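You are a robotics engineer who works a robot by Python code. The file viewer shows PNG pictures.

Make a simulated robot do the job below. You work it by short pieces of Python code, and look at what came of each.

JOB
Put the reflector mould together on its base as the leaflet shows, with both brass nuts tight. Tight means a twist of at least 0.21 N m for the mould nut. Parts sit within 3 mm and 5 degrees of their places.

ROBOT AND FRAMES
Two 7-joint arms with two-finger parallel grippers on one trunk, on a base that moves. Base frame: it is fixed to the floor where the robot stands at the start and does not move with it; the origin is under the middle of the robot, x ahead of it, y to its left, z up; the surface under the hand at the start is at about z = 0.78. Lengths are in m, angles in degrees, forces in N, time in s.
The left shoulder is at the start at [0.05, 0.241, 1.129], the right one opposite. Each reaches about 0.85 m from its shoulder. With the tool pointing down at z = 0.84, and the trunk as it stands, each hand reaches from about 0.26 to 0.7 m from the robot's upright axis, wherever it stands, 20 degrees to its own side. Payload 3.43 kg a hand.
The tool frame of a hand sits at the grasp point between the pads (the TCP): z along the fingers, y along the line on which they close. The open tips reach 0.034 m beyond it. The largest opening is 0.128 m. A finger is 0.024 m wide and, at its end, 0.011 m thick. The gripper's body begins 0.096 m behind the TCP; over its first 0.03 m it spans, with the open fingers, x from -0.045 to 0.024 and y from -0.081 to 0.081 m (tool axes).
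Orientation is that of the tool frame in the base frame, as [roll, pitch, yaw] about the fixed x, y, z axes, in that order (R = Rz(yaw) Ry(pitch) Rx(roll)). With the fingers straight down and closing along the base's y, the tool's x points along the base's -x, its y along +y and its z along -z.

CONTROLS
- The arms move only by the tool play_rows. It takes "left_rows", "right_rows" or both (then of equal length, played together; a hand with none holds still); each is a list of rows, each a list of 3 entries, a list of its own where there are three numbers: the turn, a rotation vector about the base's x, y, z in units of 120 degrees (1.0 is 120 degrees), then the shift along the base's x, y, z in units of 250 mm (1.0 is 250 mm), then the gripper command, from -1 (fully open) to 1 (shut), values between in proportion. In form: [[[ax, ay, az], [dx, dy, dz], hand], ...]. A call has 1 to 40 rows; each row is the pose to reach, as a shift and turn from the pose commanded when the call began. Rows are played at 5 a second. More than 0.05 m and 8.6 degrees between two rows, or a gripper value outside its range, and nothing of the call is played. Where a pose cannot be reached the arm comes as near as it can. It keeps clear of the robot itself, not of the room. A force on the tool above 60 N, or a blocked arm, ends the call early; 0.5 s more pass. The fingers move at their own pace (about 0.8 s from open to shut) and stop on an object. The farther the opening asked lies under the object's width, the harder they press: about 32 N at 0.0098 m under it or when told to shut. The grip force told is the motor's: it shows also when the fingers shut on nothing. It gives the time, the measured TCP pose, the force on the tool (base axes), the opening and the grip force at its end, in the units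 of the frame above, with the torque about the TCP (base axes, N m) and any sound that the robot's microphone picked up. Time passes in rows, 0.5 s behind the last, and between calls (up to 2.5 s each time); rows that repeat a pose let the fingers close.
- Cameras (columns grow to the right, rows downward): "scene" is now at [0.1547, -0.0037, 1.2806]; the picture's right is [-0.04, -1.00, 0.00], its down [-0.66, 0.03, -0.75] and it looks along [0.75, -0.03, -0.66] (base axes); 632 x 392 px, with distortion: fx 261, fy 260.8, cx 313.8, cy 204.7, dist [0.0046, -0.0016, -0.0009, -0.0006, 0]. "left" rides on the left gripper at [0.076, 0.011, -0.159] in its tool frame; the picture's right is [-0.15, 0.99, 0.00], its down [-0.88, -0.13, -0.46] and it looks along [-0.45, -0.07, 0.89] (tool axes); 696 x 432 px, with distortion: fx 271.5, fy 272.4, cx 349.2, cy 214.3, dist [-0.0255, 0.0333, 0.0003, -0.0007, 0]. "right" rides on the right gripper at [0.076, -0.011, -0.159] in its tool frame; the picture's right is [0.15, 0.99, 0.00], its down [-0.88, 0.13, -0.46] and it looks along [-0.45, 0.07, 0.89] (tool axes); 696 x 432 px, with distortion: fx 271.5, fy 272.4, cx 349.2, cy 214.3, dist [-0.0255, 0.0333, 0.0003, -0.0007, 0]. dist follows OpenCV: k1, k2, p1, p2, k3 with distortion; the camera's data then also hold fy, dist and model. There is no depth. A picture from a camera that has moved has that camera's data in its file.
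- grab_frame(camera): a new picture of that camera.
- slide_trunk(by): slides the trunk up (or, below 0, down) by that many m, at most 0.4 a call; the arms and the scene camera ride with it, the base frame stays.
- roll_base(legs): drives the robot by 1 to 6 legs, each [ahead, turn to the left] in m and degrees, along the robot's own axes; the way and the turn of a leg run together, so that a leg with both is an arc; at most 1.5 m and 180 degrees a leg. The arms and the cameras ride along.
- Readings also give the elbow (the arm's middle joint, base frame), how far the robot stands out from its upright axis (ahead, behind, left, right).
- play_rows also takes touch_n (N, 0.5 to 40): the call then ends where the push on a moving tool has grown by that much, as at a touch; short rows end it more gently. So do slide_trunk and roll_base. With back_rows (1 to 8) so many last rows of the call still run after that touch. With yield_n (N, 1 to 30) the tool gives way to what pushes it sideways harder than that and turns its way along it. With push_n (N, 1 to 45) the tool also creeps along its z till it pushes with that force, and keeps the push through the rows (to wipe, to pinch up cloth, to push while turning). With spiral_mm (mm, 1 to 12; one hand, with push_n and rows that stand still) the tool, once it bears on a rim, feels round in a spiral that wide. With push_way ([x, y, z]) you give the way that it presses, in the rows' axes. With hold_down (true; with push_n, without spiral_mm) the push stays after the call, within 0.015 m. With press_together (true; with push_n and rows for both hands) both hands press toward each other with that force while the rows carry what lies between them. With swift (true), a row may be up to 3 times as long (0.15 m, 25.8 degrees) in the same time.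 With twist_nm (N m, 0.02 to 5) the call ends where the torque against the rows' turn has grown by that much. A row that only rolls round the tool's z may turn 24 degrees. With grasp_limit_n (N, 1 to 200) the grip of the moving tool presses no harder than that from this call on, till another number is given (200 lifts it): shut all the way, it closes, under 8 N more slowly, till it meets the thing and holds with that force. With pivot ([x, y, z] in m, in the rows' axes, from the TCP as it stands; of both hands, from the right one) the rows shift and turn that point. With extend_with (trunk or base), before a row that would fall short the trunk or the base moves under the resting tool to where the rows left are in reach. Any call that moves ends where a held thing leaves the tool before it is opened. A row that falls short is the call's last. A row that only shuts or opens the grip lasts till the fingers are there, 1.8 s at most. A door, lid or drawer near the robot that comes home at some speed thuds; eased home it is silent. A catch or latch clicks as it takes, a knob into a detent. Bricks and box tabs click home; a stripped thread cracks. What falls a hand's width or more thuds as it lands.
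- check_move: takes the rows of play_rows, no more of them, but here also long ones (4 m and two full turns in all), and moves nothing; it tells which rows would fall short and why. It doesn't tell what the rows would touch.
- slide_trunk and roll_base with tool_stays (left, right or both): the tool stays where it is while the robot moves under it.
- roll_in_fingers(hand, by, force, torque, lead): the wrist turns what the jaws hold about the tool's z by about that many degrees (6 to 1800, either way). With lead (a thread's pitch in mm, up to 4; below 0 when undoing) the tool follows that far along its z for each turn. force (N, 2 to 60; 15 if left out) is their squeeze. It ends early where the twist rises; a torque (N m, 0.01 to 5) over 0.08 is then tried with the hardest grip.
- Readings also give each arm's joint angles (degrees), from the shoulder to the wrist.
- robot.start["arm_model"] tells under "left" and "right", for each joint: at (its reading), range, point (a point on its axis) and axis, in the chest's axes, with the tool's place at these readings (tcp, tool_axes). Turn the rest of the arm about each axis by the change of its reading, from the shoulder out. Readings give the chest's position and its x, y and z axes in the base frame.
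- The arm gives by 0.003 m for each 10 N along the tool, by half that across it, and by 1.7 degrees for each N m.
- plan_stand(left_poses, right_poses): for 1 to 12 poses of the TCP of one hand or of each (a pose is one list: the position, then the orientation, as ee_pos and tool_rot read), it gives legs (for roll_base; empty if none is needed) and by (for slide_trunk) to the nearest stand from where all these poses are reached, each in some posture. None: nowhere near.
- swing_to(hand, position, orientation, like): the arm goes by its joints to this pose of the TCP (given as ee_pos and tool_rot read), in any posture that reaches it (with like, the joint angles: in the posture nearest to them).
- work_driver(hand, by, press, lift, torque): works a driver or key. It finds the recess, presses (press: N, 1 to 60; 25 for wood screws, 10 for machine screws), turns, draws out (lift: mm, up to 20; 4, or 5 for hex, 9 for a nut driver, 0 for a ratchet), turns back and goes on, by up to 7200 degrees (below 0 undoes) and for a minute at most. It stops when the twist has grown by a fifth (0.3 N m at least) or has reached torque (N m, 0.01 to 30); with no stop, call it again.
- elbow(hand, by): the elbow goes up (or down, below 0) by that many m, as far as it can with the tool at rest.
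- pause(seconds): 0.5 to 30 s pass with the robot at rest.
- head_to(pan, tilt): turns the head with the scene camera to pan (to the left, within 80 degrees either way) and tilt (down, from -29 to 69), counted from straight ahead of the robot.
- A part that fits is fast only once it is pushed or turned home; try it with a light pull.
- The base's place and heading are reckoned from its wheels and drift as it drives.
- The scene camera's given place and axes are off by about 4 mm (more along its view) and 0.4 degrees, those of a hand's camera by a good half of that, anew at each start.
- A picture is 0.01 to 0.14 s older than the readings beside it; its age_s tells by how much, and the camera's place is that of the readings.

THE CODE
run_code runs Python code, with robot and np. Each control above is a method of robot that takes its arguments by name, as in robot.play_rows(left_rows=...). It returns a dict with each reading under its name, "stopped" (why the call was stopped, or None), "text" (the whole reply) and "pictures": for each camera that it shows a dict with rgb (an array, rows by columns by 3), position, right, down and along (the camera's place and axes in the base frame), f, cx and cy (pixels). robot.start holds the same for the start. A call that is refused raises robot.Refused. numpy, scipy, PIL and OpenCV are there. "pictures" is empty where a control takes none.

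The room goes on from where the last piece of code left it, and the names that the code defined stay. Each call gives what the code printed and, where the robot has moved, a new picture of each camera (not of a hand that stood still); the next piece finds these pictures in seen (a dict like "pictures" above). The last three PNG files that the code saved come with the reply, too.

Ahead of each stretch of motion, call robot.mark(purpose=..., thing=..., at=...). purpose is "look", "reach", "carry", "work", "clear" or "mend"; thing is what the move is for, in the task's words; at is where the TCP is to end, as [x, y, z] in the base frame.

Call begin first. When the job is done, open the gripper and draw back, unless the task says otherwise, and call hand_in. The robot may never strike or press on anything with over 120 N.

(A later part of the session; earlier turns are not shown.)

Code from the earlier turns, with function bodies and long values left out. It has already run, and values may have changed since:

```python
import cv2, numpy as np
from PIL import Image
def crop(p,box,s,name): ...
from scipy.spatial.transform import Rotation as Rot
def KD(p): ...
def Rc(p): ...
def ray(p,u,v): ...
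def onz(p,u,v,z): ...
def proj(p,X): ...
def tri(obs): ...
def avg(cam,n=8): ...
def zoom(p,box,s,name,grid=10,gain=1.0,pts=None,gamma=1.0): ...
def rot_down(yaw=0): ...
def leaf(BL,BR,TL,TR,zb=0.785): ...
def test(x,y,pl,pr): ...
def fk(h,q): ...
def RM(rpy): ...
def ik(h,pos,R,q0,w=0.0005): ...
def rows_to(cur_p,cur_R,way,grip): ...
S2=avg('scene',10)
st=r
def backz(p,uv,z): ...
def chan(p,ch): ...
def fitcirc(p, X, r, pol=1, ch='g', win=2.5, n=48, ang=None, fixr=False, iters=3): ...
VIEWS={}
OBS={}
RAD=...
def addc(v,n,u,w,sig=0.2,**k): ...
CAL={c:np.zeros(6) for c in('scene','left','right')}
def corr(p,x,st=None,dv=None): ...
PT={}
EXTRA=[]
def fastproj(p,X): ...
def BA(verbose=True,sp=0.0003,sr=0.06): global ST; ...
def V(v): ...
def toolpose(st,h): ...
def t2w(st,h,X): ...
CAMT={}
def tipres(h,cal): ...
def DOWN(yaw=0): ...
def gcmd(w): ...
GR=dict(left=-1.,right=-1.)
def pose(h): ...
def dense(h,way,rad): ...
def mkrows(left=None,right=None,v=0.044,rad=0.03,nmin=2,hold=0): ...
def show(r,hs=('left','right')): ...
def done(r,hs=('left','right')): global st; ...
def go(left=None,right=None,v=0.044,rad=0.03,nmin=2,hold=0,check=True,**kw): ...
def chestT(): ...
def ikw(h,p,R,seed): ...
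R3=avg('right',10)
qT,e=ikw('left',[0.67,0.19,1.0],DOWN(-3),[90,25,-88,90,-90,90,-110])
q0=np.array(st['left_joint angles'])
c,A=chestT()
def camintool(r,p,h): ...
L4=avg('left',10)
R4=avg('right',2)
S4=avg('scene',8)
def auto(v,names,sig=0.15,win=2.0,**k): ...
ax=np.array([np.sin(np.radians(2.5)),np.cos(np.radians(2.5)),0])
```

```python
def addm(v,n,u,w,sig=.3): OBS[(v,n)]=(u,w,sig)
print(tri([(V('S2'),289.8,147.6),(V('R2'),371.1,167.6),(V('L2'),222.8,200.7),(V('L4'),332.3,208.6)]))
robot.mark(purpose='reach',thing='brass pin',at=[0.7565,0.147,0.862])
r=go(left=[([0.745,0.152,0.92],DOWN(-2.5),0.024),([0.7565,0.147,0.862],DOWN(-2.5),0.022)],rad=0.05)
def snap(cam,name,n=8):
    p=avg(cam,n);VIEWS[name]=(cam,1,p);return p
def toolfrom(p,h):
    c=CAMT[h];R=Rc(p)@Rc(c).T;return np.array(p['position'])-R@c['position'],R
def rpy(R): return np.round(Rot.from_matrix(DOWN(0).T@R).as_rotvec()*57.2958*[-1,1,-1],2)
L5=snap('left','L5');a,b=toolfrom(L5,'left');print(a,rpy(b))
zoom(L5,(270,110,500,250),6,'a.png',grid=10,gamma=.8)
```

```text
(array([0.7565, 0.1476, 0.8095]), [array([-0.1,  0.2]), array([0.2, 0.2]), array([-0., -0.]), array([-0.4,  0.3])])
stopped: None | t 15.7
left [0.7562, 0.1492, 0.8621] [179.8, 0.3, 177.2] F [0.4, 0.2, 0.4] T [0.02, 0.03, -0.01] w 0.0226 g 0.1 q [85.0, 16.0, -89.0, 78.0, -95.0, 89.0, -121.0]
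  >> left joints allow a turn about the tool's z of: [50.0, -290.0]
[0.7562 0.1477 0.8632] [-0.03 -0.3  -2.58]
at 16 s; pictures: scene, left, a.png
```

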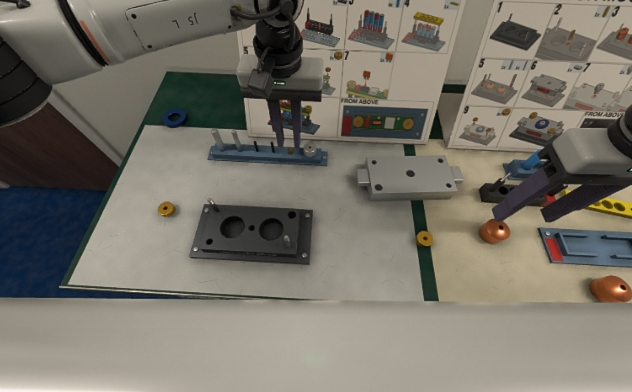

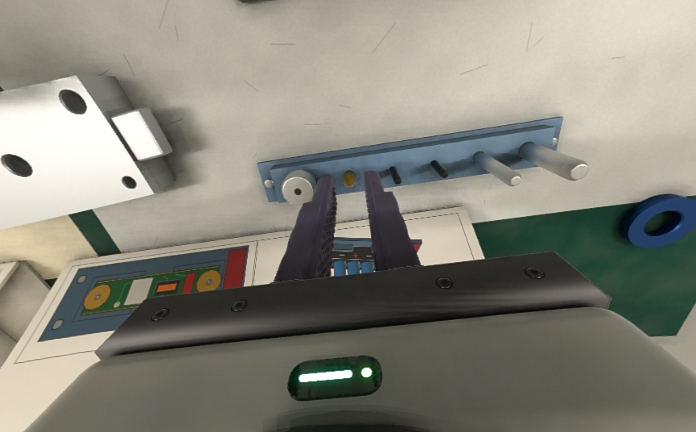

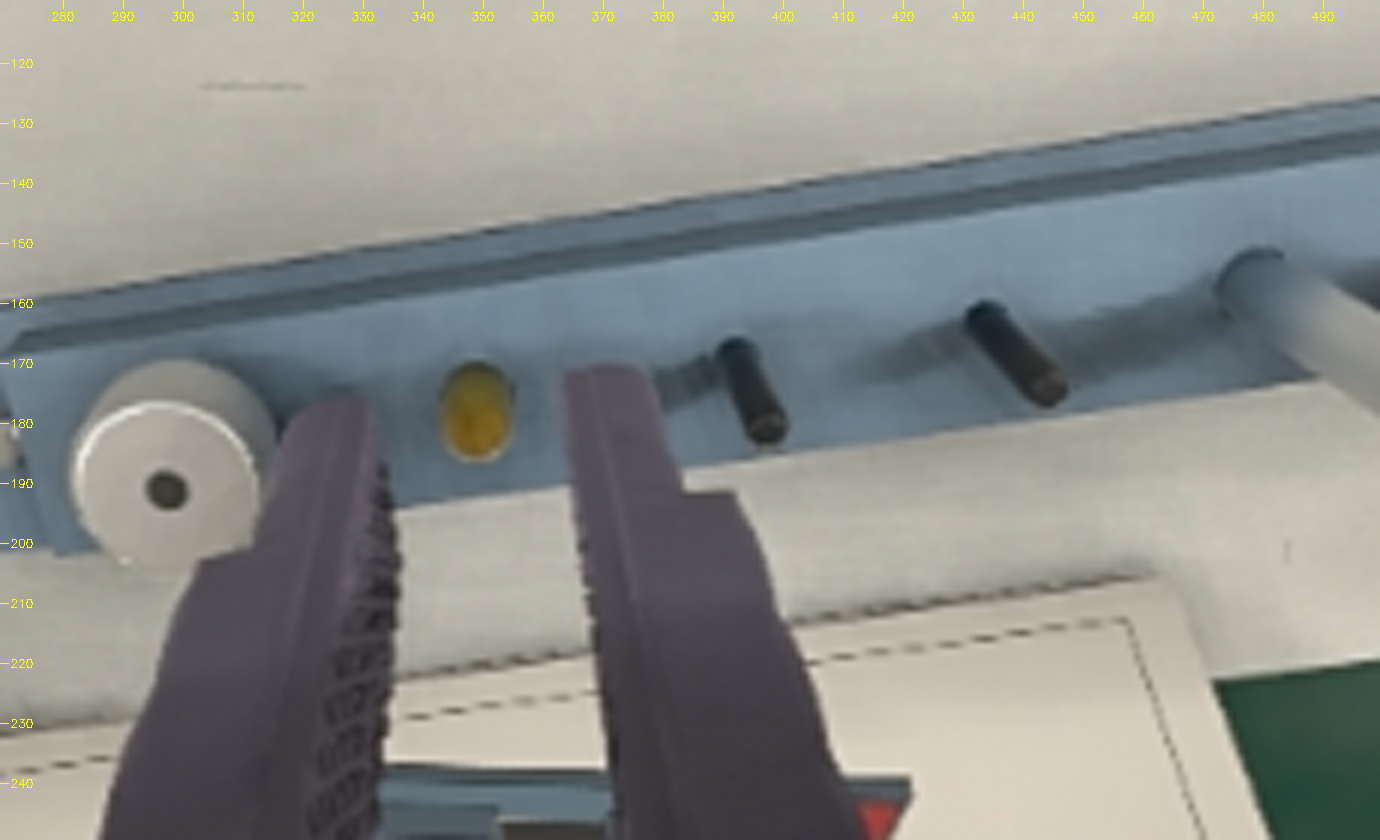

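```python
def settle(cam):
    last=None;same=0
    for i in range(30):
        p=robot.grab_frame(camera=cam)['pictures'][cam];k=np.r_[p['position'],p['along'],p['right']]
        same=same+1 if last is not None and np.abs(k-last).max()<1.1e-4 else 0
        if same>=2: break
        last=k
    return p
def pose(h): return toolfrom(settle(h),h)
def snap(cam,name,n=8):
    settle(cam);p=avg(cam,n);VIEWS[name]=(cam,1,p);return p
def where(h): a,b=pose(h);print(h,'at',a,'rot',rpy(b));return a,b
L5=snap('left','L5');where('left')
auto('L5',['bush','uFL','uBL','uC'])
ob=dict(brass=[('S2',289.8,147.6),('R2',371.1,167.6),('L2',222.8,200.7),('L4',332.3,208.8),('L5',348.8,181.0)],
  blkR=[('S2',271.1,141.2),('R2',391.5,174.3),('L4',358.6,210),('L5',397.4,180.3)],blkL=[('S2',254.3,140.3),('R2',409.7,178),('L4',384.7,206.3),('L5',444.2,174)],
  sm=[('S2',232.9,130.8),('R2',433.3,186.7),('L2',275.2,205.2),('L4',417,211)],big=[('S2',213.6,130),('L2',297.6,203.3)],
  ring=[('S2',173.8,116),('L2',378.3,227)])
for n in ob:
    for v,u,w in ob[n]: addm(v,n,u,w)
a=zoom(L5,(460,110,600,200),8,'a.png',grid=10,gamma=.9)
zoom(L5,(610,180,696,260),8,'b.png',grid=10,gamma=.7)
BA()
for n,uv in dict(brass=[(343.1,181),(354.7,180)],blk=[(393.9,180.5),(400.9,180)],bush=[(281.3,192),(312.7,189)]).items():
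    W=backz(V('L5'),uv,PT[n if n!='blk' else 'blkR'][2]);print(n,np.linalg.norm(W[0]-W[1]))
```

```text
left at [0.7562 0.1477 0.8632] rot [-0.03 -0.3  -2.58]
L5 bush [-0.5  0.8] 5.8 0.06 BAD | L5 uFL [0.3 1.6] 16.0 0.08  | L5 uBL [-0.1  1.1] 11.0 0.05  | L5 uC [0.5 1.4] 17.8 0.06  | 
scene [ 0.51 -2.38  4.4 ] [-0.04  0.14 -0.62] sd [0.9  1.18 1.42] [0.13 0.09 0.08]
left [-1.2   0.84 -1.83] [-0.01  0.25 -0.02] sd [0.38 0.52 1.38] [0.1  0.07 0.07]
right [-1.73 -0.48  3.33] [ 0.1  -0.13  0.11] sd [0.45 0.59 1.41] [0.11 0.09 0.08]
drift [0.0007 0.0007 0.0001]
S0 rms 0.06 dv [-0.38 -0.03  0.15] [-0.02  0.07 -0.02] []
L0 rms 0.03 dv [-0.11  0.01  0.13] [-0.03  0.01  0.04] []
R0 rms 0.06 dv [ 0.5   0.02 -0.19] [ 0.02 -0.17 -0.05] []
S2 rms 0.11 dv [ 0.08 -0.01 -0.06] [-0.01  0.    0.01] []
L2 rms 0.08 dv [ 0.15 -0.11 -0.15] [ 0.06 -0.04  0.01] []
R2 rms 0.12 dv [-0.12  0.29  0.14] [ 0.08  0.03 -0.01] []
R3 rms 0.04 dv [ 0.02 -0.21 -0.14] [-0.06 -0.   -0.  ] []
L4 rms 0.12 dv [ 0.09 -0.25  0.05] [-0.07 -0.    0.01] []
S4 rms 0.07 dv [-0.02  0.01  0.02] [ 0.   -0.01  0.  ] []
L5 rms 0.12 dv [-0.22  0.31  0.12] [ 0.02  0.04 -0.03] []
hFL [0.5421 0.2795 0.8074] [0.76 0.41 1.32]
hC [0.57   0.2072 0.8074] [0.72 0.36 1.32]
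uFL [ 0.6612 -0.0348  0.8107] [0.67 0.38 1.3 ]
uBL [ 0.7231 -0.0317  0.8107] [0.69 0.39 1.31]
uC [ 0.696  -0.104   0.8107] [0.7  0.44 1.31]
uFR [ 0.6687 -0.1764  0.8106] [0.72 0.45 1.3 ]
uBR [ 0.7304 -0.1732  0.8107] [0.74 0.51 1.31]
hBR [0.5982 0.135  0.8075] [0.69 0.35 1.32]
nutL [0.6154 0.3863 0.7924] [0.84 0.48 1.31]
nutR [ 0.5617 -0.1166  0.7924] [0.69 0.42 1.31]
core1 [ 0.5777 -0.2511  0.8118] [0.78 0.73 1.49]
bush [0.756  0.1045 0.816 ] [0.74 0.39 1.39]
pL [0.5716 0.2431 0.8074] [0.75 0.42 1.32]
pR [0.5686 0.1713 0.8074] [0.72 0.41 1.32]
brass [0.7574 0.1474 0.8091] [0.82 0.41 1.59]
blkR [0.7579 0.1853 0.8269] [0.98 0.44 2.01]
blkL [0.7599 0.2211 0.826 ] [0.99 0.56 2.01]
sm [0.7617 0.2597 0.852 ] [0.86 0.45 1.52]
big [0.7637 0.2995 0.8513] [1.03 0.56 1.64]
ring [0.8687 0.439  0.7859] [1.56 0.82 2.12]
brass 0.009734653525115317
blk 0.005369950567519697
bush 0.026199125214244036
at 16 s; pictures: a.png, b.png
```

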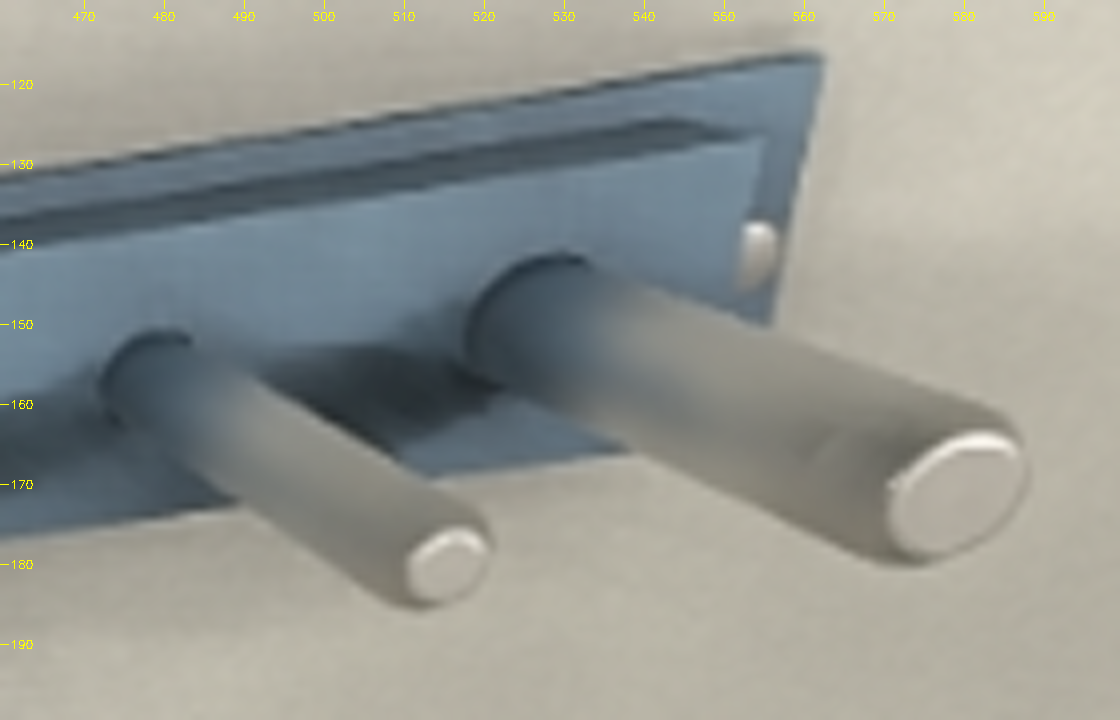

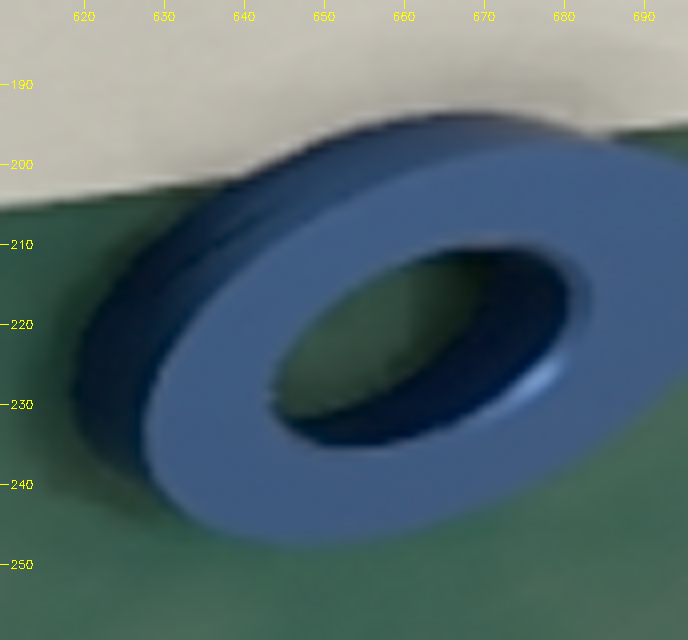

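```python
def addgrip(rows,h,w,n=1):
    for k in rows:
        for i in range(n):
            l=rows[k][-1];rows[k].append([l[0],l[1],gcmd(w) if k==h+'_rows' else l[2]])
    return rows
def play(rows,check=True,**kw):
    if check:
        t=robot.check_move(**rows)['text']
        if 'would fall short' in t: print('NOT MOVED:',t);raise RuntimeError('unreachable')
    r=robot.play_rows(**rows,**kw)
    for k in rows: GR[k[:-5]]=rows[k][-1][2]
    return done(r,[k[:-5] for k in rows])
g=[0.7572,0.1474,0.8348]
robot.mark(purpose='reach',thing='brass pin',at=g)
rows=mkrows(left=[(g,DOWN(-2.5),0.019)],v=0.012,hold=1)
r=play(addgrip(rows,'left',0))
L6=snap('left','L6');where('left')
zoom(L6,(290,140,420,240),9,'a.png',grid=10,gamma=.7)
```

```text
stopped: None | t 17.8
left [0.7573, 0.1475, 0.8336] [179.9, -0.3, 177.4] F [0.8, 1.3, -0.5] T [0.0, -0.02, -0.04] w 0.0085 g 32.0 q [83.0, 15.0, -90.0, 76.0, -96.0, 86.0, -122.0]
  >> left joints allow a turn about the tool's z of: [50.0, -310.0]
left at [0.7568 0.1471 0.8341] rot [ 0.01  0.23 -2.59]
at 18 s; pictures: scene, left, a.png
```

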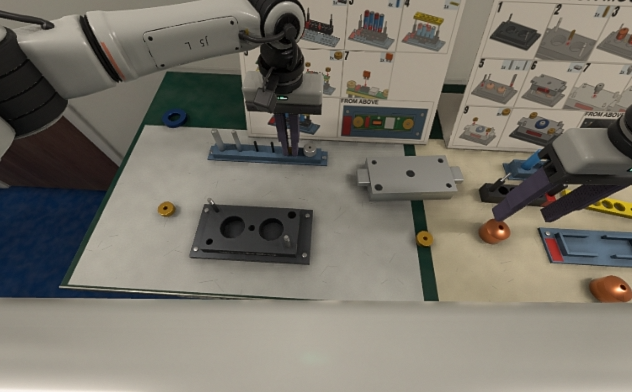

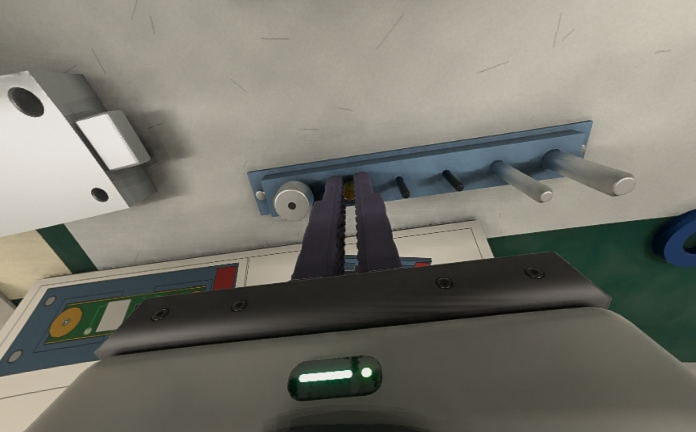

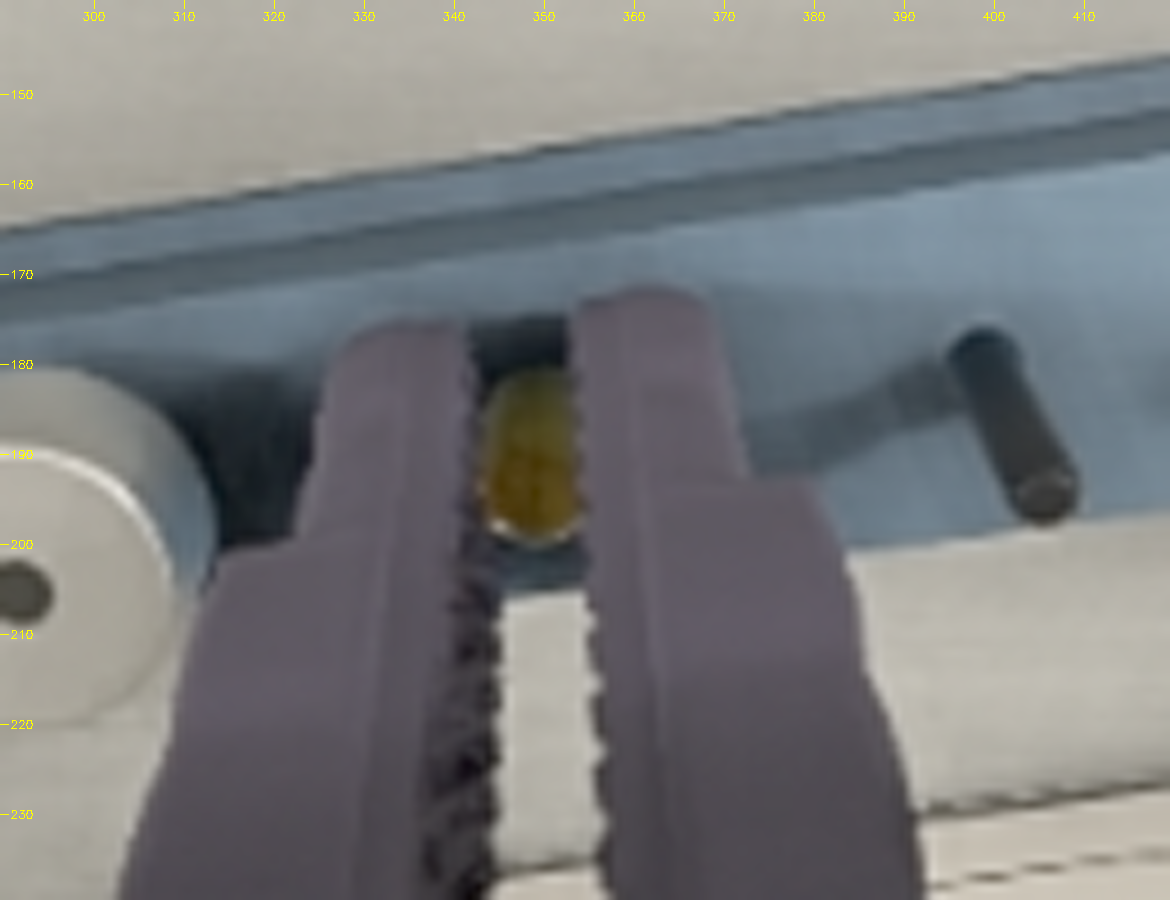

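```python
def meas(h): return toolfrom(settle(h),h)
def where(h): a,b=meas(h);print(h,'at',a,'rot',rpy(b),'| cmd',CMD[h][0],rpy(CMD[h][1]));return a,b
CMD={'left':(np.array([0.7572,0.1468,0.8335]),Rot.from_rotvec([0,np.radians(0.1),0]).as_matrix()@DOWN(-2.5)),'right':meas('right')}
def pose(h): return CMD[h]
def play(rows,check=True,**kw):
    if check:
        t=robot.check_move(**rows)['text']
        if 'would fall short' in t: print('NOT MOVED:',t);raise RuntimeError('unreachable')
    r=robot.play_rows(**rows,**kw)
    for k in rows:
        h=k[:-5];l=rows[k][-1]
        if r['stopped'] or 'push_n' in kw or 'yield_n' in kw:
            CMD[h]=meas(h)
            if all(abs(x[2]-l[2])<1e-6 for x in rows[k]) or not r['stopped']: GR[h]=l[2]
        else:
            CMD[h]=(CMD[h][0]+np.array(l[1])*.25,Rot.from_rotvec(np.array(l[0])*np.radians(120)).as_matrix()@CMD[h][1]);GR[h]=l[2]
    return done(r,[k[:-5] for k in rows])
def go(left=None,right=None,v=0.044,rad=0.03,nmin=2,hold=0,**kw): return play(mkrows(left,right,v,rad,nmin,hold),**kw)
def TC(h): return corr(CAMT[h],CAL[h])
def intool(h,p):
    q=dict(TC(h));q['rgb']=p['rgb'];q['flt']=p['flt'];return q
RAD['bush']=.0028
auto('L6',['bush','uFL','uBL'])
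a,b=meas('left');zt=a[2]-0.8091
print('pin top in tool',backz(TC('left'),[(349.2,193.6)],zt),'world',onz(V('L6'),349.2,193.6,0.8091))
hc=PT['hC']
robot.mark(purpose='carry',thing='brass pin',at=[hc[0],hc[1],0.872])
p0=CMD['left'][0]
r=go(left=[([p0[0],p0[1],0.895],DOWN(-2.5)),([hc[0],hc[1],0.895],None),([hc[0],hc[1],0.872],None)],rad=0.03,v=0.035)
L7=snap('left','L7');S7=snap('scene','S7');where('left')
zoom(L7,(290,130,420,230),9,'a.png',grid=10,gamma=.6)
zoom(S7,(190,150,320,270),8,'b.png',grid=10,gamma=.6)
```

```text
L6 bush [-0.3 -0.2] 5.8 0.09  | L6 uFL [-0.4 -0.3] 16.1 0.05  | L6 uBL [-0.5 -0.2] 11.1 0.06  | 
pin top in tool [[-0.0008 -0.0003  0.025 ]] world [0.7575 0.1467 0.8091]
stopped: None | t 20.3
left [0.5711, 0.2065, 0.8728] [-180.0, -0.3, 177.4] F [0.2, -0.7, -0.3] T [-0.03, 0.0, 0.03] w 0.0086 g 32.6 q [85.0, 37.0, -89.0, 127.0, -94.0, 90.0, -93.0]
  >> left joints allow a turn about the tool's z of: [80.0, -270.0]
left at [0.5723 0.2074 0.8722] rot [ 0.01  0.2  -2.59] | cmd [0.57   0.2072 0.872 ] [-0.  -0.  -2.5]
at 20 s; pictures: scene, left, a.png, b.png
```

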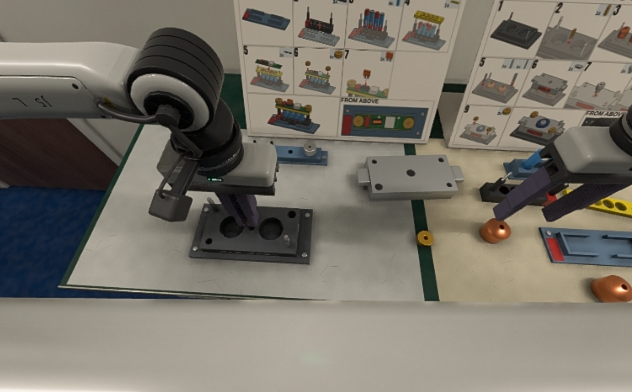

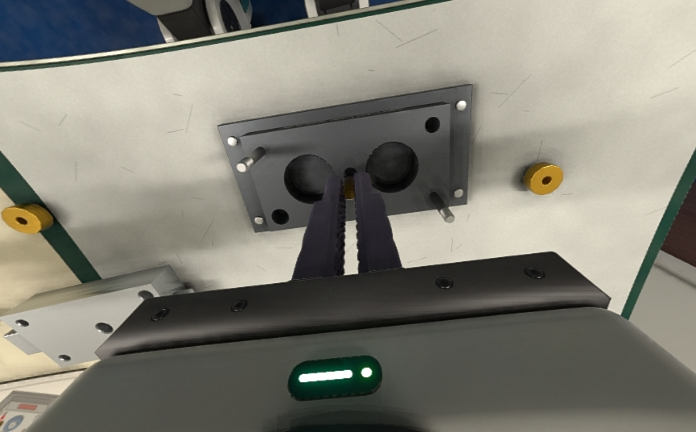

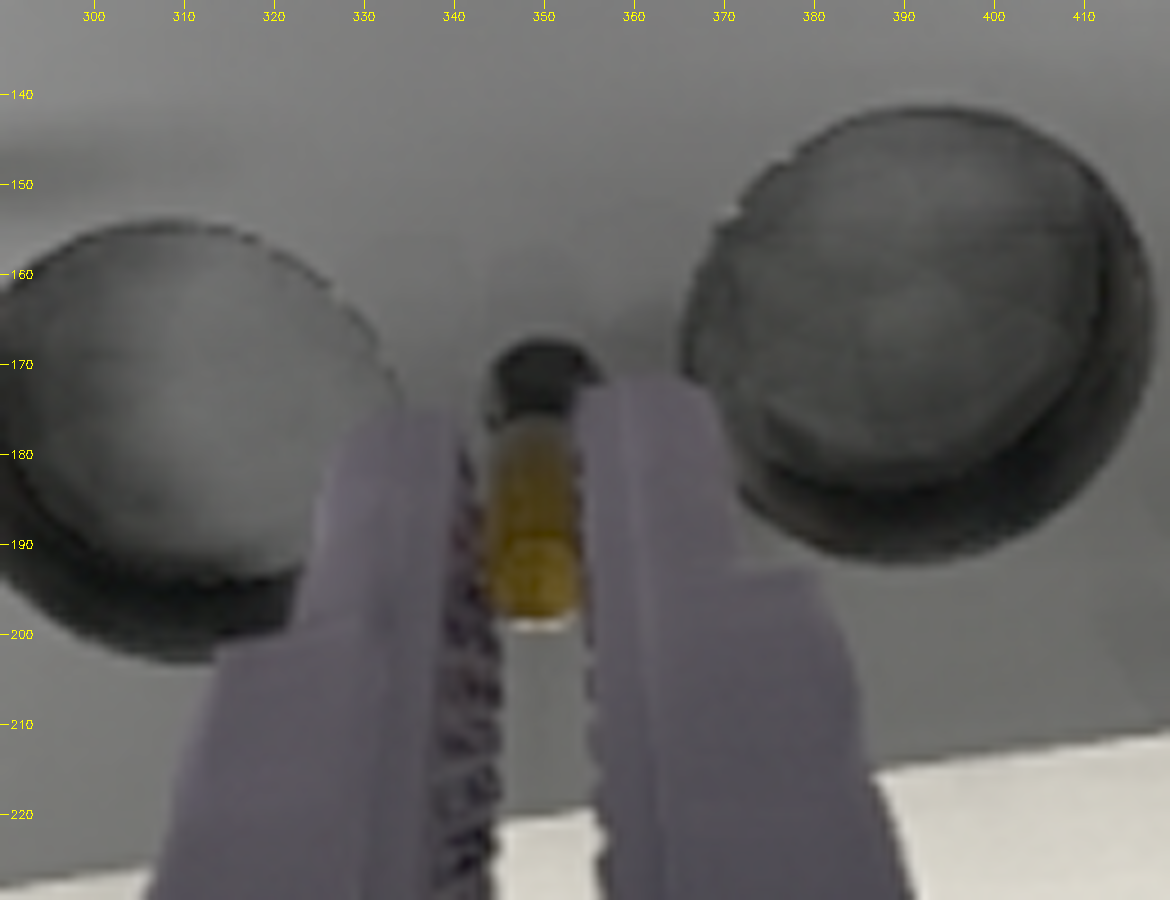

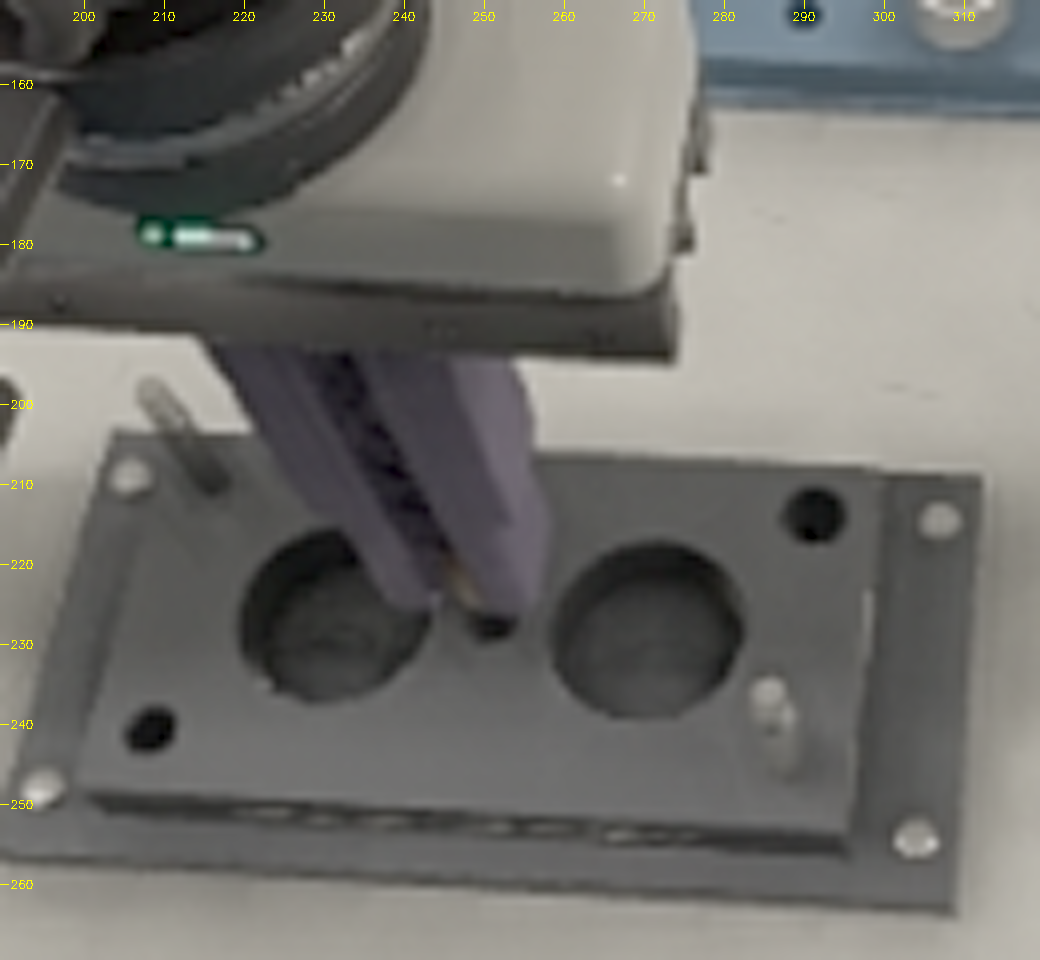

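```python
RAD.update(pL=.0227,pR=.0227,hFL=.0061,hC=.0061,hBR=.0081,nutL=.0044,nutR=.0044)
auto('L7',['hFL','hBR','nutL','nutR','uC','uFR','uBR'])
auto('S7',['hFL','hBR','nutL','nutR','uC','uFR','uBR','uFL','bush'])
EXTRA[2:]=[lambda X,cal:((X('hFL')+X('hBR'))/2-X('hC'))/1e-4,lambda X,cal:((X('pL')+X('pR'))/2-X('hC'))/1e-4]
BA()
def rel(v,h,X):
    # world point -> tool frame as view v sees it
    p=V(v);c=TC(h);return (np.atleast_2d(X)-p['position'])@Rc(p)@Rc(c).T+c['position']
print('hole in tool',rel('L7','left',PT['hC']))
th=np.linspace(0,2*np.pi,24)
circ=lambda X,r:np.array(X)+r*np.c_[np.cos(th),np.sin(th),0*th]
pts=np.r_[proj(TC('left'),circ([-0.0005,-0.0002,0.025],.005)),proj(TC('left'),circ([-0.0005,-0.0002,0.052],.005)),proj(V('L7'),circ(PT['hC'],.0061))]
zoom(L7,(325,160,375,210),20,'a.png',grid=10,gamma=.6,pts=pts)
```

```text
L7 hFL [1.5 1.3] 12.2 0.1  | L7 hBR [1.5 1. ] 16.1 0.1  | L7 nutL [1.4 1.4] 8.4 0.08  | L7 nutR [2.9 0.7] 8.1 0.09  | L7 uC [1.7 0.3] 17.3 0.51 BAD | L7 uFR [2.8 0.1] 10.2 0.4 BAD | L7 uBR [ 2.5 -0. ] 9.9 0.3 BAD | 
S7 hFL [-0.  0.] 11.5 0.12  | S7 hBR [ 0.1 -0. ] 15.3 0.11  | S7 nutL [0.3 0.3] 13.2 0.36 BAD | S7 nutR [0.2 0.1] 7.8 0.05  | S7 uC [-0.1  0.1] 17.0 0.09  | S7 uFR [0.  0.2] 10.0 0.09  | S7 uBR [-0.1  0. ] 11.1 0.09  | S7 uFL [-0.   0.1] 15.4 0.08  | S7 bush [-0.1  0.2] 4.8 0.08  | 
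scene [-0.14 -2.21  4.74] [ 0.    0.19 -0.57] sd [0.84 1.06 1.4 ] [0.12 0.09 0.07]
left [-1.09  0.83 -1.6 ] [-0.02  0.2   0.01] sd [0.36 0.48 1.36] [0.08 0.06 0.07]
right [-1.56 -0.6   3.47] [ 0.08 -0.15  0.15] sd [0.45 0.58 1.4 ] [0.1  0.09 0.07]
drift [ 0.0008  0.0012 -0.0002]
S0 rms 0.06 dv [-0.47 -0.06  0.14] [-0.04  0.1  -0.01] []
L0 rms 0.03 dv [-0.03  0.03  0.07] [-0.01 -0.01  0.05] []
R0 rms 0.06 dv [ 0.51  0.03 -0.24] [ 0.01 -0.16 -0.05] []
S2 rms 0.11 dv [ 0.09 -0.01 -0.07] [-0.01  0.01  0.01] []
L2 rms 0.08 dv [ 0.25 -0.11 -0.2 ] [ 0.09 -0.07  0.01] []
R2 rms 0.12 dv [-0.09  0.31  0.13] [ 0.08  0.03 -0.02] []
R3 rms 0.05 dv [-0.02 -0.14 -0.12] [-0.04  0.    0.  ] []
L4 rms 0.12 dv [ 0.2  -0.14  0.04] [-0.05 -0.02  0.  ] []
S4 rms 0.07 dv [-0.01  0.    0.02] [ 0.01 -0.    0.  ] []
L5 rms 0.12 dv [-0.15  0.34  0.15] [ 0.03  0.02 -0.04] []
L6 rms 0.03 dv [0.19 0.12 0.05] [ 0.02 -0.01  0.02] []
L7 rms 0.04 dv [-0.58 -0.38 -0.  ] [-0.09  0.09 -0.01] []
S7 rms 0.07 dv [-0.01  0.02  0.01] [-0.   -0.01 -0.  ] []
hFL [0.5425 0.2796 0.8075] [0.71 0.37 1.29]
hC [0.5705 0.2074 0.8075] [0.68 0.33 1.29]
uFL [ 0.6613 -0.0346  0.8107] [0.65 0.35 1.28]
uBL [ 0.7232 -0.0316  0.8107] [0.66 0.36 1.28]
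uC [ 0.696  -0.1038  0.8107] [0.67 0.4  1.29]
uFR [ 0.6686 -0.1763  0.8107] [0.69 0.41 1.28]
uBR [ 0.7304 -0.1731  0.8107] [0.71 0.47 1.29]
hBR [0.5985 0.1351 0.8075] [0.66 0.32 1.29]
nutL [0.616  0.3863 0.7924] [0.78 0.44 1.28]
nutR [ 0.5618 -0.1163  0.7924] [0.67 0.39 1.28]
core1 [ 0.5776 -0.2508  0.8117] [0.75 0.7  1.46]
bush [0.756  0.1046 0.8162] [0.69 0.35 1.35]
pL [0.572  0.2432 0.8074] [0.71 0.39 1.29]
pR [0.5689 0.1715 0.8074] [0.68 0.37 1.29]
brass [0.7576 0.1473 0.8092] [0.79 0.39 1.58]
blkR [0.7581 0.1852 0.827 ] [0.97 0.42 2.  ]
blkL [0.7602 0.2211 0.826 ] [0.98 0.55 2.02]
sm [0.762  0.2596 0.852 ] [0.83 0.44 1.51]
big [0.764  0.2994 0.8513] [1.   0.54 1.63]
ring [0.8693 0.4387 0.7859] [1.51 0.8  2.1 ]
hole in tool [[0.0007 0.0007 0.0647]]
at 20 s; pictures: a.png
```

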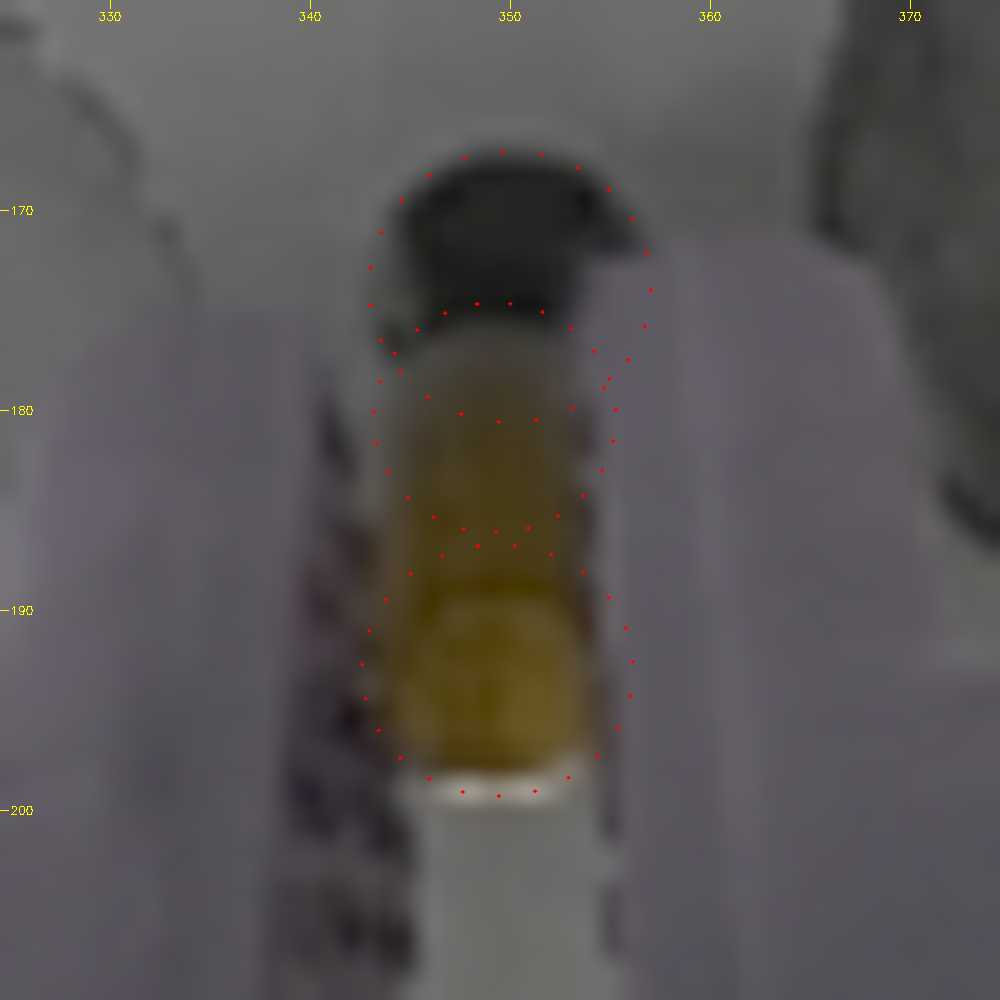

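```python
def fixed(h,dtool):
    # commanded position shifted by a tool-frame vector's horizontal part
    p,R=CMD[h];d=R@np.array([dtool[0],dtool[1],0.]);return p+[d[0],d[1],0]
p=fixed('left',[0.0014,0.0009])
robot.mark(purpose='carry',thing='brass pin',at=list(p+[0,0,-0.029]))
r=go(left=[(p+[0,0,-0.008],),(p+[0,0,-0.029],)],v=0.005,rad=0.002,touch_n=6)
L8=snap('left','L8');where('left')
auto('L8',['hFL','hBR','nutL','nutR'])
zoom(L8,(290,130,420,230),9,'a.png',grid=10,gamma=.6)
```

```text
stopped: None | t 22.1
left [0.5701, 0.2074, 0.8438] [-180.0, -0.2, 177.4] F [0.0, 0.3, 3.4] T [0.03, -0.02, 0.03] w 0.0086 g 32.1 q [82.0, 37.0, -92.0, 127.0, -99.0, 88.0, -94.0]
  >> left joints allow a turn about the tool's z of: [80.0, -270.0]
left at [0.5709 0.2084 0.8435] rot [-0.06  0.17 -2.59] | cmd [0.5687 0.2082 0.843 ] [-0.  -0.  -2.5]
L8 hFL [0.3 1. ] 12.2 0.08  | L8 hBR [0.9 0.4] 16.1 0.1  | L8 nutL [-0.2  0.7] 8.3 0.09  | L8 nutR [ 1.6 -1.2] 7.7 0.45 BAD |
at 22 s; pictures: scene, left, a.png
```

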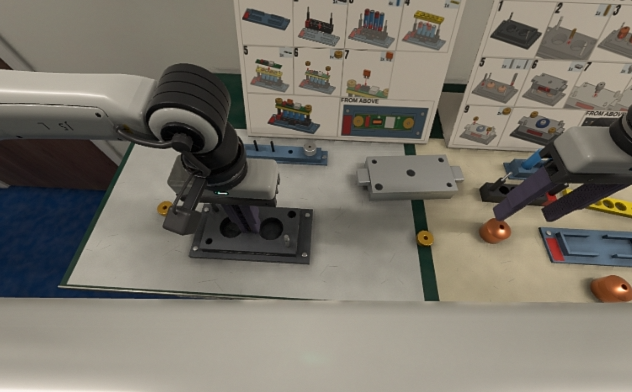

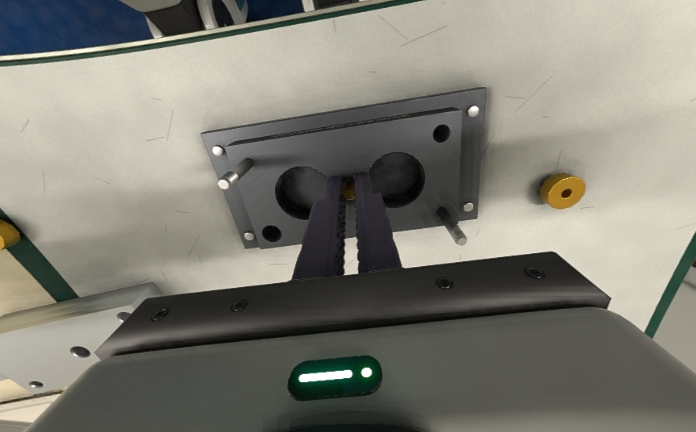

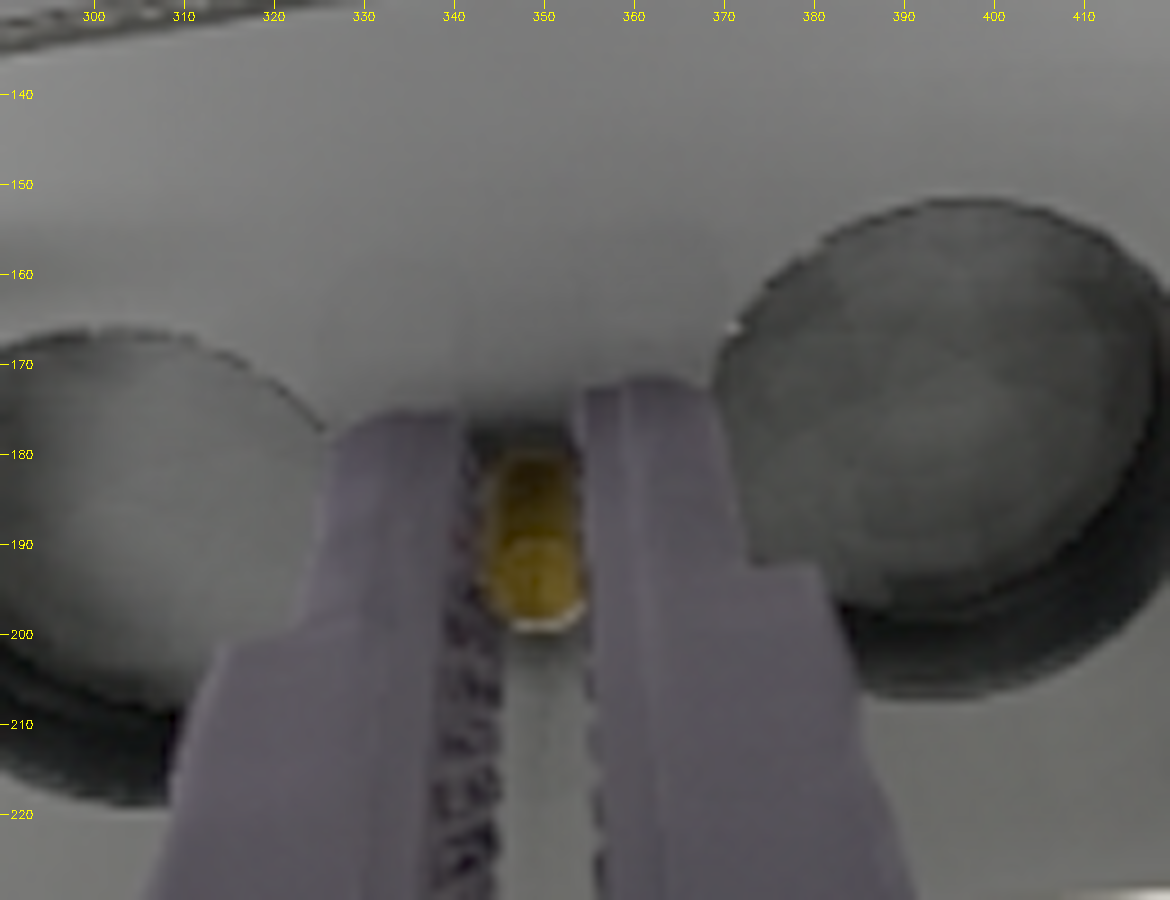

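```python
def griprows(h,w,n=1): return {h+'_rows':[[[0,0,0],[0,0,0],gcmd(w)] for i in range(n)]}
def release(h,w,way,v=0.03,rad=0.02,**kw):
    GR[h]=gcmd(w);rows=mkrows(**{h:way},v=v,rad=rad);k=h+'_rows';rows[k]=griprows(h,w)[k]+rows[k];return play(rows,**kw)
p=CMD['left'][0]
robot.mark(purpose='clear',thing='brass pin',at=list(p+[0,0,0.025]))
r=release('left',0.024,[(p+[0,0,0.025],)],v=0.015)
L9=snap('left','L9');S9=snap('scene','S9');where('left')
auto('L9',['hFL','hBR','nutL'])
zoom(L9,(310,150,390,210),14,'a.png',grid=10,gamma=.6)
zoom(S9,(225,205,280,245),16,'b.png',grid=10,gamma=.6)
```

```text
stopped: None | t 24.0
left [0.5691, 0.2086, 0.8676] [-179.9, 0.0, 177.4] F [0.6, 0.4, -0.4] T [-0.02, 0.0, -0.05] w 0.0236 g 0.0 q [85.0, 38.0, -90.0, 128.0, -95.0, 90.0, -93.0]
  >> left joints allow a turn about the tool's z of: [80.0, -270.0]
left at [0.5692 0.2084 0.8679] rot [-0.   -0.11 -2.63] | cmd [0.5687 0.2082 0.868 ] [-0.  -0.  -2.5]
L9 hFL [-0.2  0.4] 12.2 0.09  | L9 hBR [-0.4  0.1] 16.1 0.11  | L9 nutL [0.1 0.8] 8.3 0.07  |
at 24 s; pictures: scene, left, a.png, b.png
```

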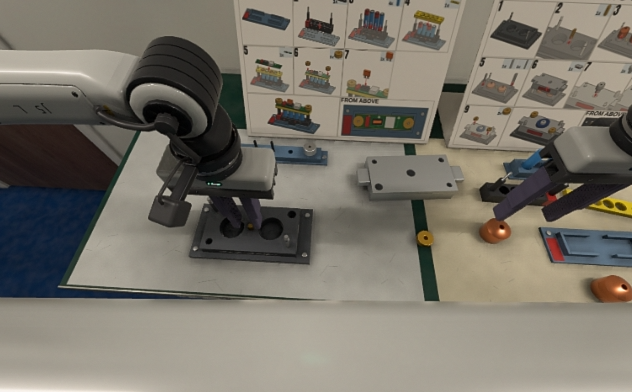

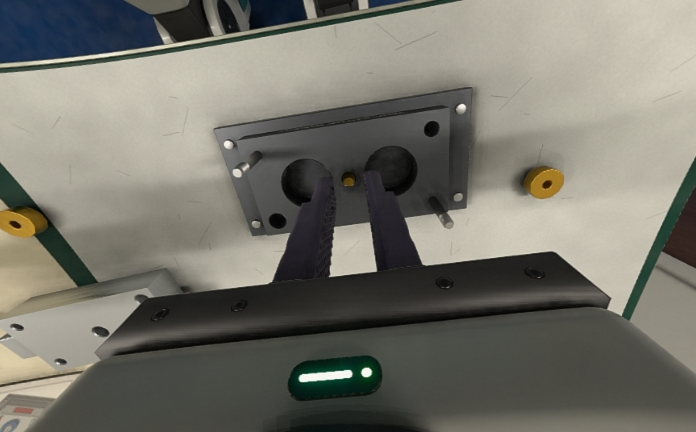

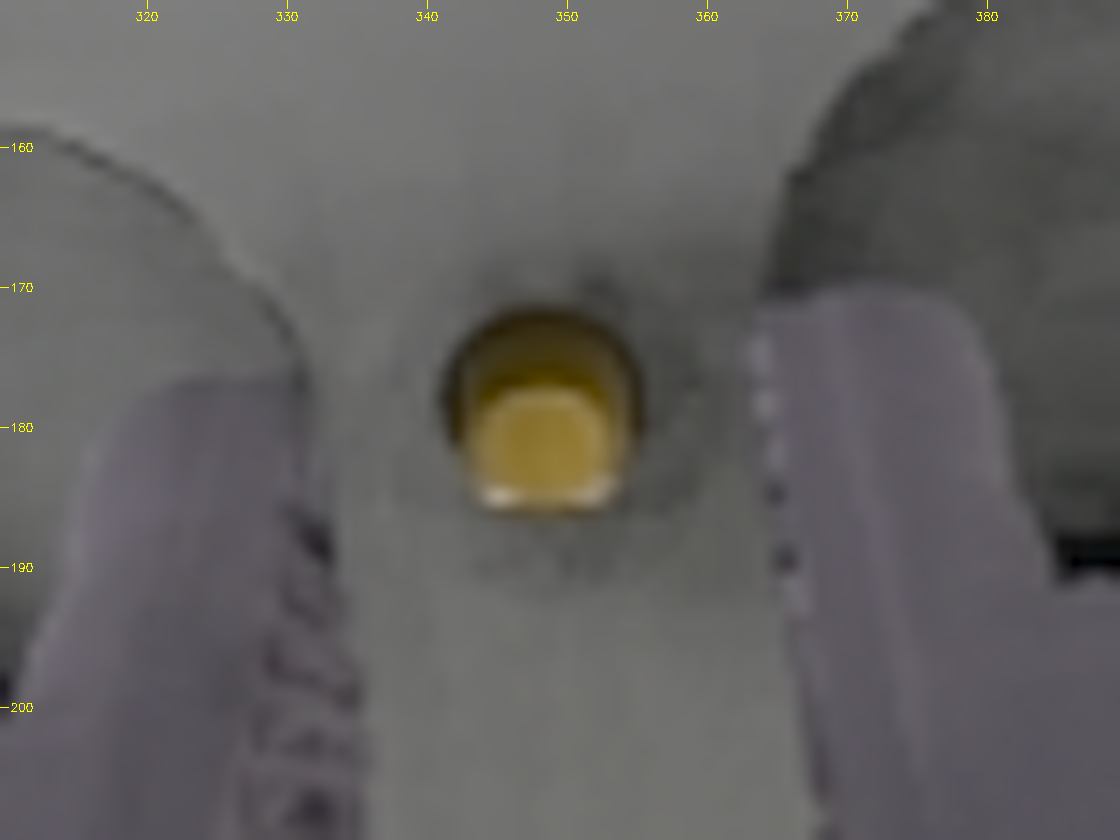

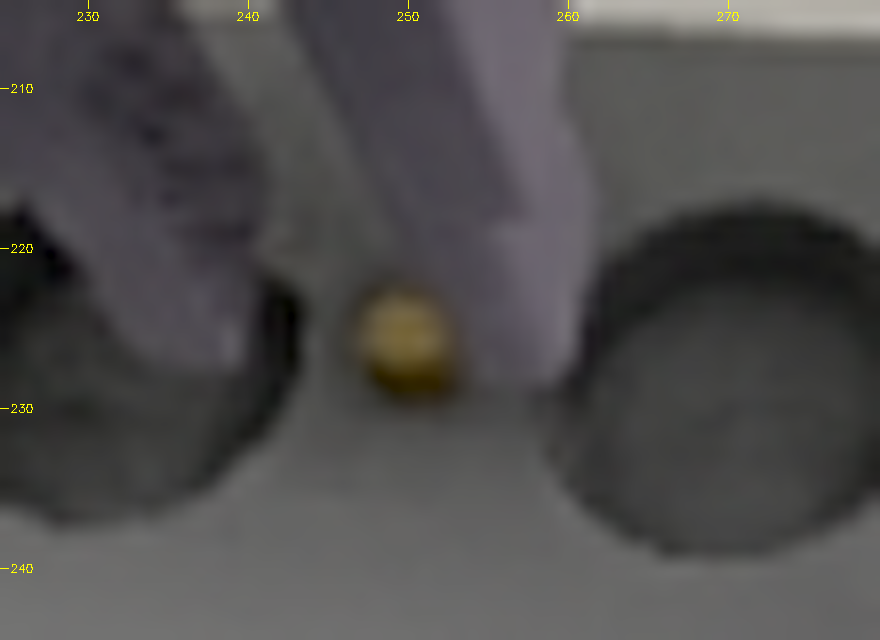

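```python
BA(False);print('hole in tool',rel('L9','left',PT['hC']))
for z in (.8075,.8125,.8175): print(z,proj(V('L9'),[*PT['hC'][:2],z]))
p=fixed('left',rel('L9','left',PT['hC'])[0])
robot.mark(purpose='work',thing='brass pin',at=[p[0],p[1],0.843])
GR['left']=1.0
rows=mkrows(left=[([p[0],p[1],0.855],),([p[0],p[1],0.842],)],v=0.004,rad=0.002);rows['left_rows']=griprows('left',0)['left_rows']+rows['left_rows']
r=play(rows,touch_n=20)
L10=snap('left','L10');where('left');auto('L10',['hFL','hBR','nutL'])
```

```text
hole in tool [[-0.0013 -0.0012  0.0601]]
0.8075 [[348.2024 178.2049]]
0.8125 [[348.2041 180.2338]]
0.8175 [[348.2058 182.3439]]
stopped: stopped in row 10 (left hand): the force on the tool changed by as much as was asked; the commanded pose now lies on the row's line, as far along as the tool got | t 26.9
left [0.5693, 0.2073, 0.8537] [-179.9, 0.1, 177.4] F [0.6, -0.4, 3.9] T [-0.01, -0.04, 0.04] w 0.0002 g 24.7 q [84.0, 37.0, -92.0, 127.0, -98.0, 88.0, -93.0]
  >> left joints allow a turn about the tool's z of: [80.0, -270.0]
  >> stopped in row 10 (left hand): the force on the tool changed by as much as was asked; the commanded pose now lies on the row's line, as far along as the tool got
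left at [0.5702 0.2067 0.854 ] rot [-0.04 -0.27 -2.6 ] | cmd [0.5702 0.2067 0.854 ] [-0.04 -0.27 -2.6 ]
L10 hFL [ 0.5 -0.4] 12.3 0.09  | L10 hBR [-0.5  0.1] 16.2 0.12  | L10 nutL [1.1 0.3] 8.3 0.06  |
at 27 s; pictures: scene, left
```

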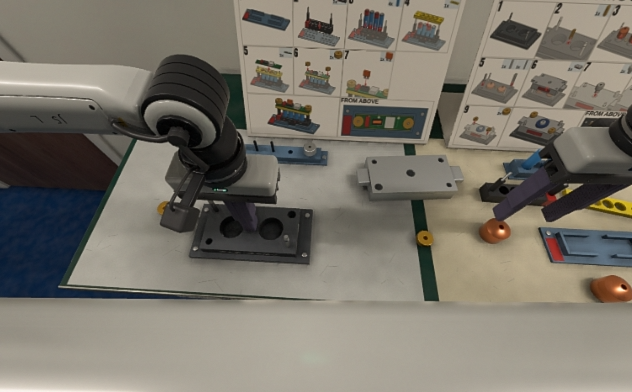

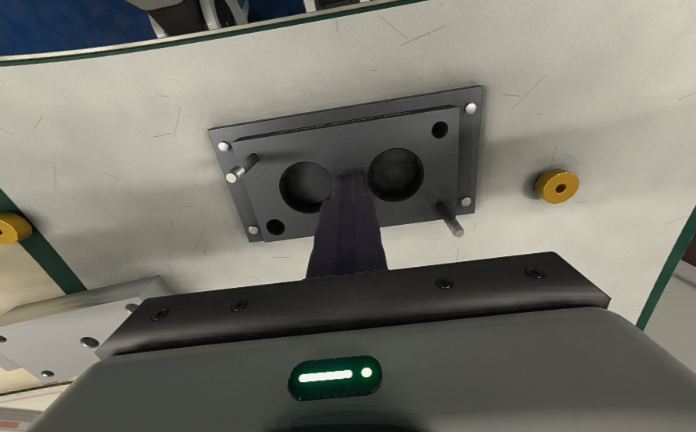

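```python
# rectify leaflet from several views
def rect(p,c4,W=1260,H=891,box=None,s=1):
    K,D=KD(p);c=cv2.undistortPoints(np.array(c4,float).reshape(-1,1,2),K,D)[:,0]
    Hm=cv2.getPerspectiveTransform(np.float32([[0,0],[W,0],[W,H],[0,H]]),np.float32(c));return Hm
a,b,up,_=leaf((372,188),(508,189),(380.5,84),(525,85))
def leafimg(v,u0,u1,v0,v1,n=600):
    p=V(v);U,Vv=np.meshgrid(np.linspace(u0,u1,n),np.linspace(v0,v1,int(n*(v1-v0)*.297/((u1-u0)*.42))))
    X=a+up+U[...,None]*(b-a)-Vv[...,None]*up;uv=fastproj(p,X.reshape(-1,3)).reshape(*U.shape,2).astype(np.float32)
    im=cv2.remap(p['flt'].astype(np.float32),uv[...,0],uv[...,1],cv2.INTER_LANCZOS4);im=im/np.percentile(im,90)*230
    return np.clip(im,0,255).astype(np.uint8)
Image.fromarray(np.vstack([np.hstack([leafimg(v,0,.3,.38,.72) for v in('R2','S2')]),np.hstack([leafimg('S2',.24,.54,.08,.42),leafimg('S0',.70,1.0,.08,.42)])])).save('a.png')
Image.fromarray(np.hstack([leafimg('S2',.48,.78,.08,.42),leafimg('S0',.48,.78,.08,.42)])).save('b.png')
```

```text
at 27 s; pictures: a.png, b.png
```

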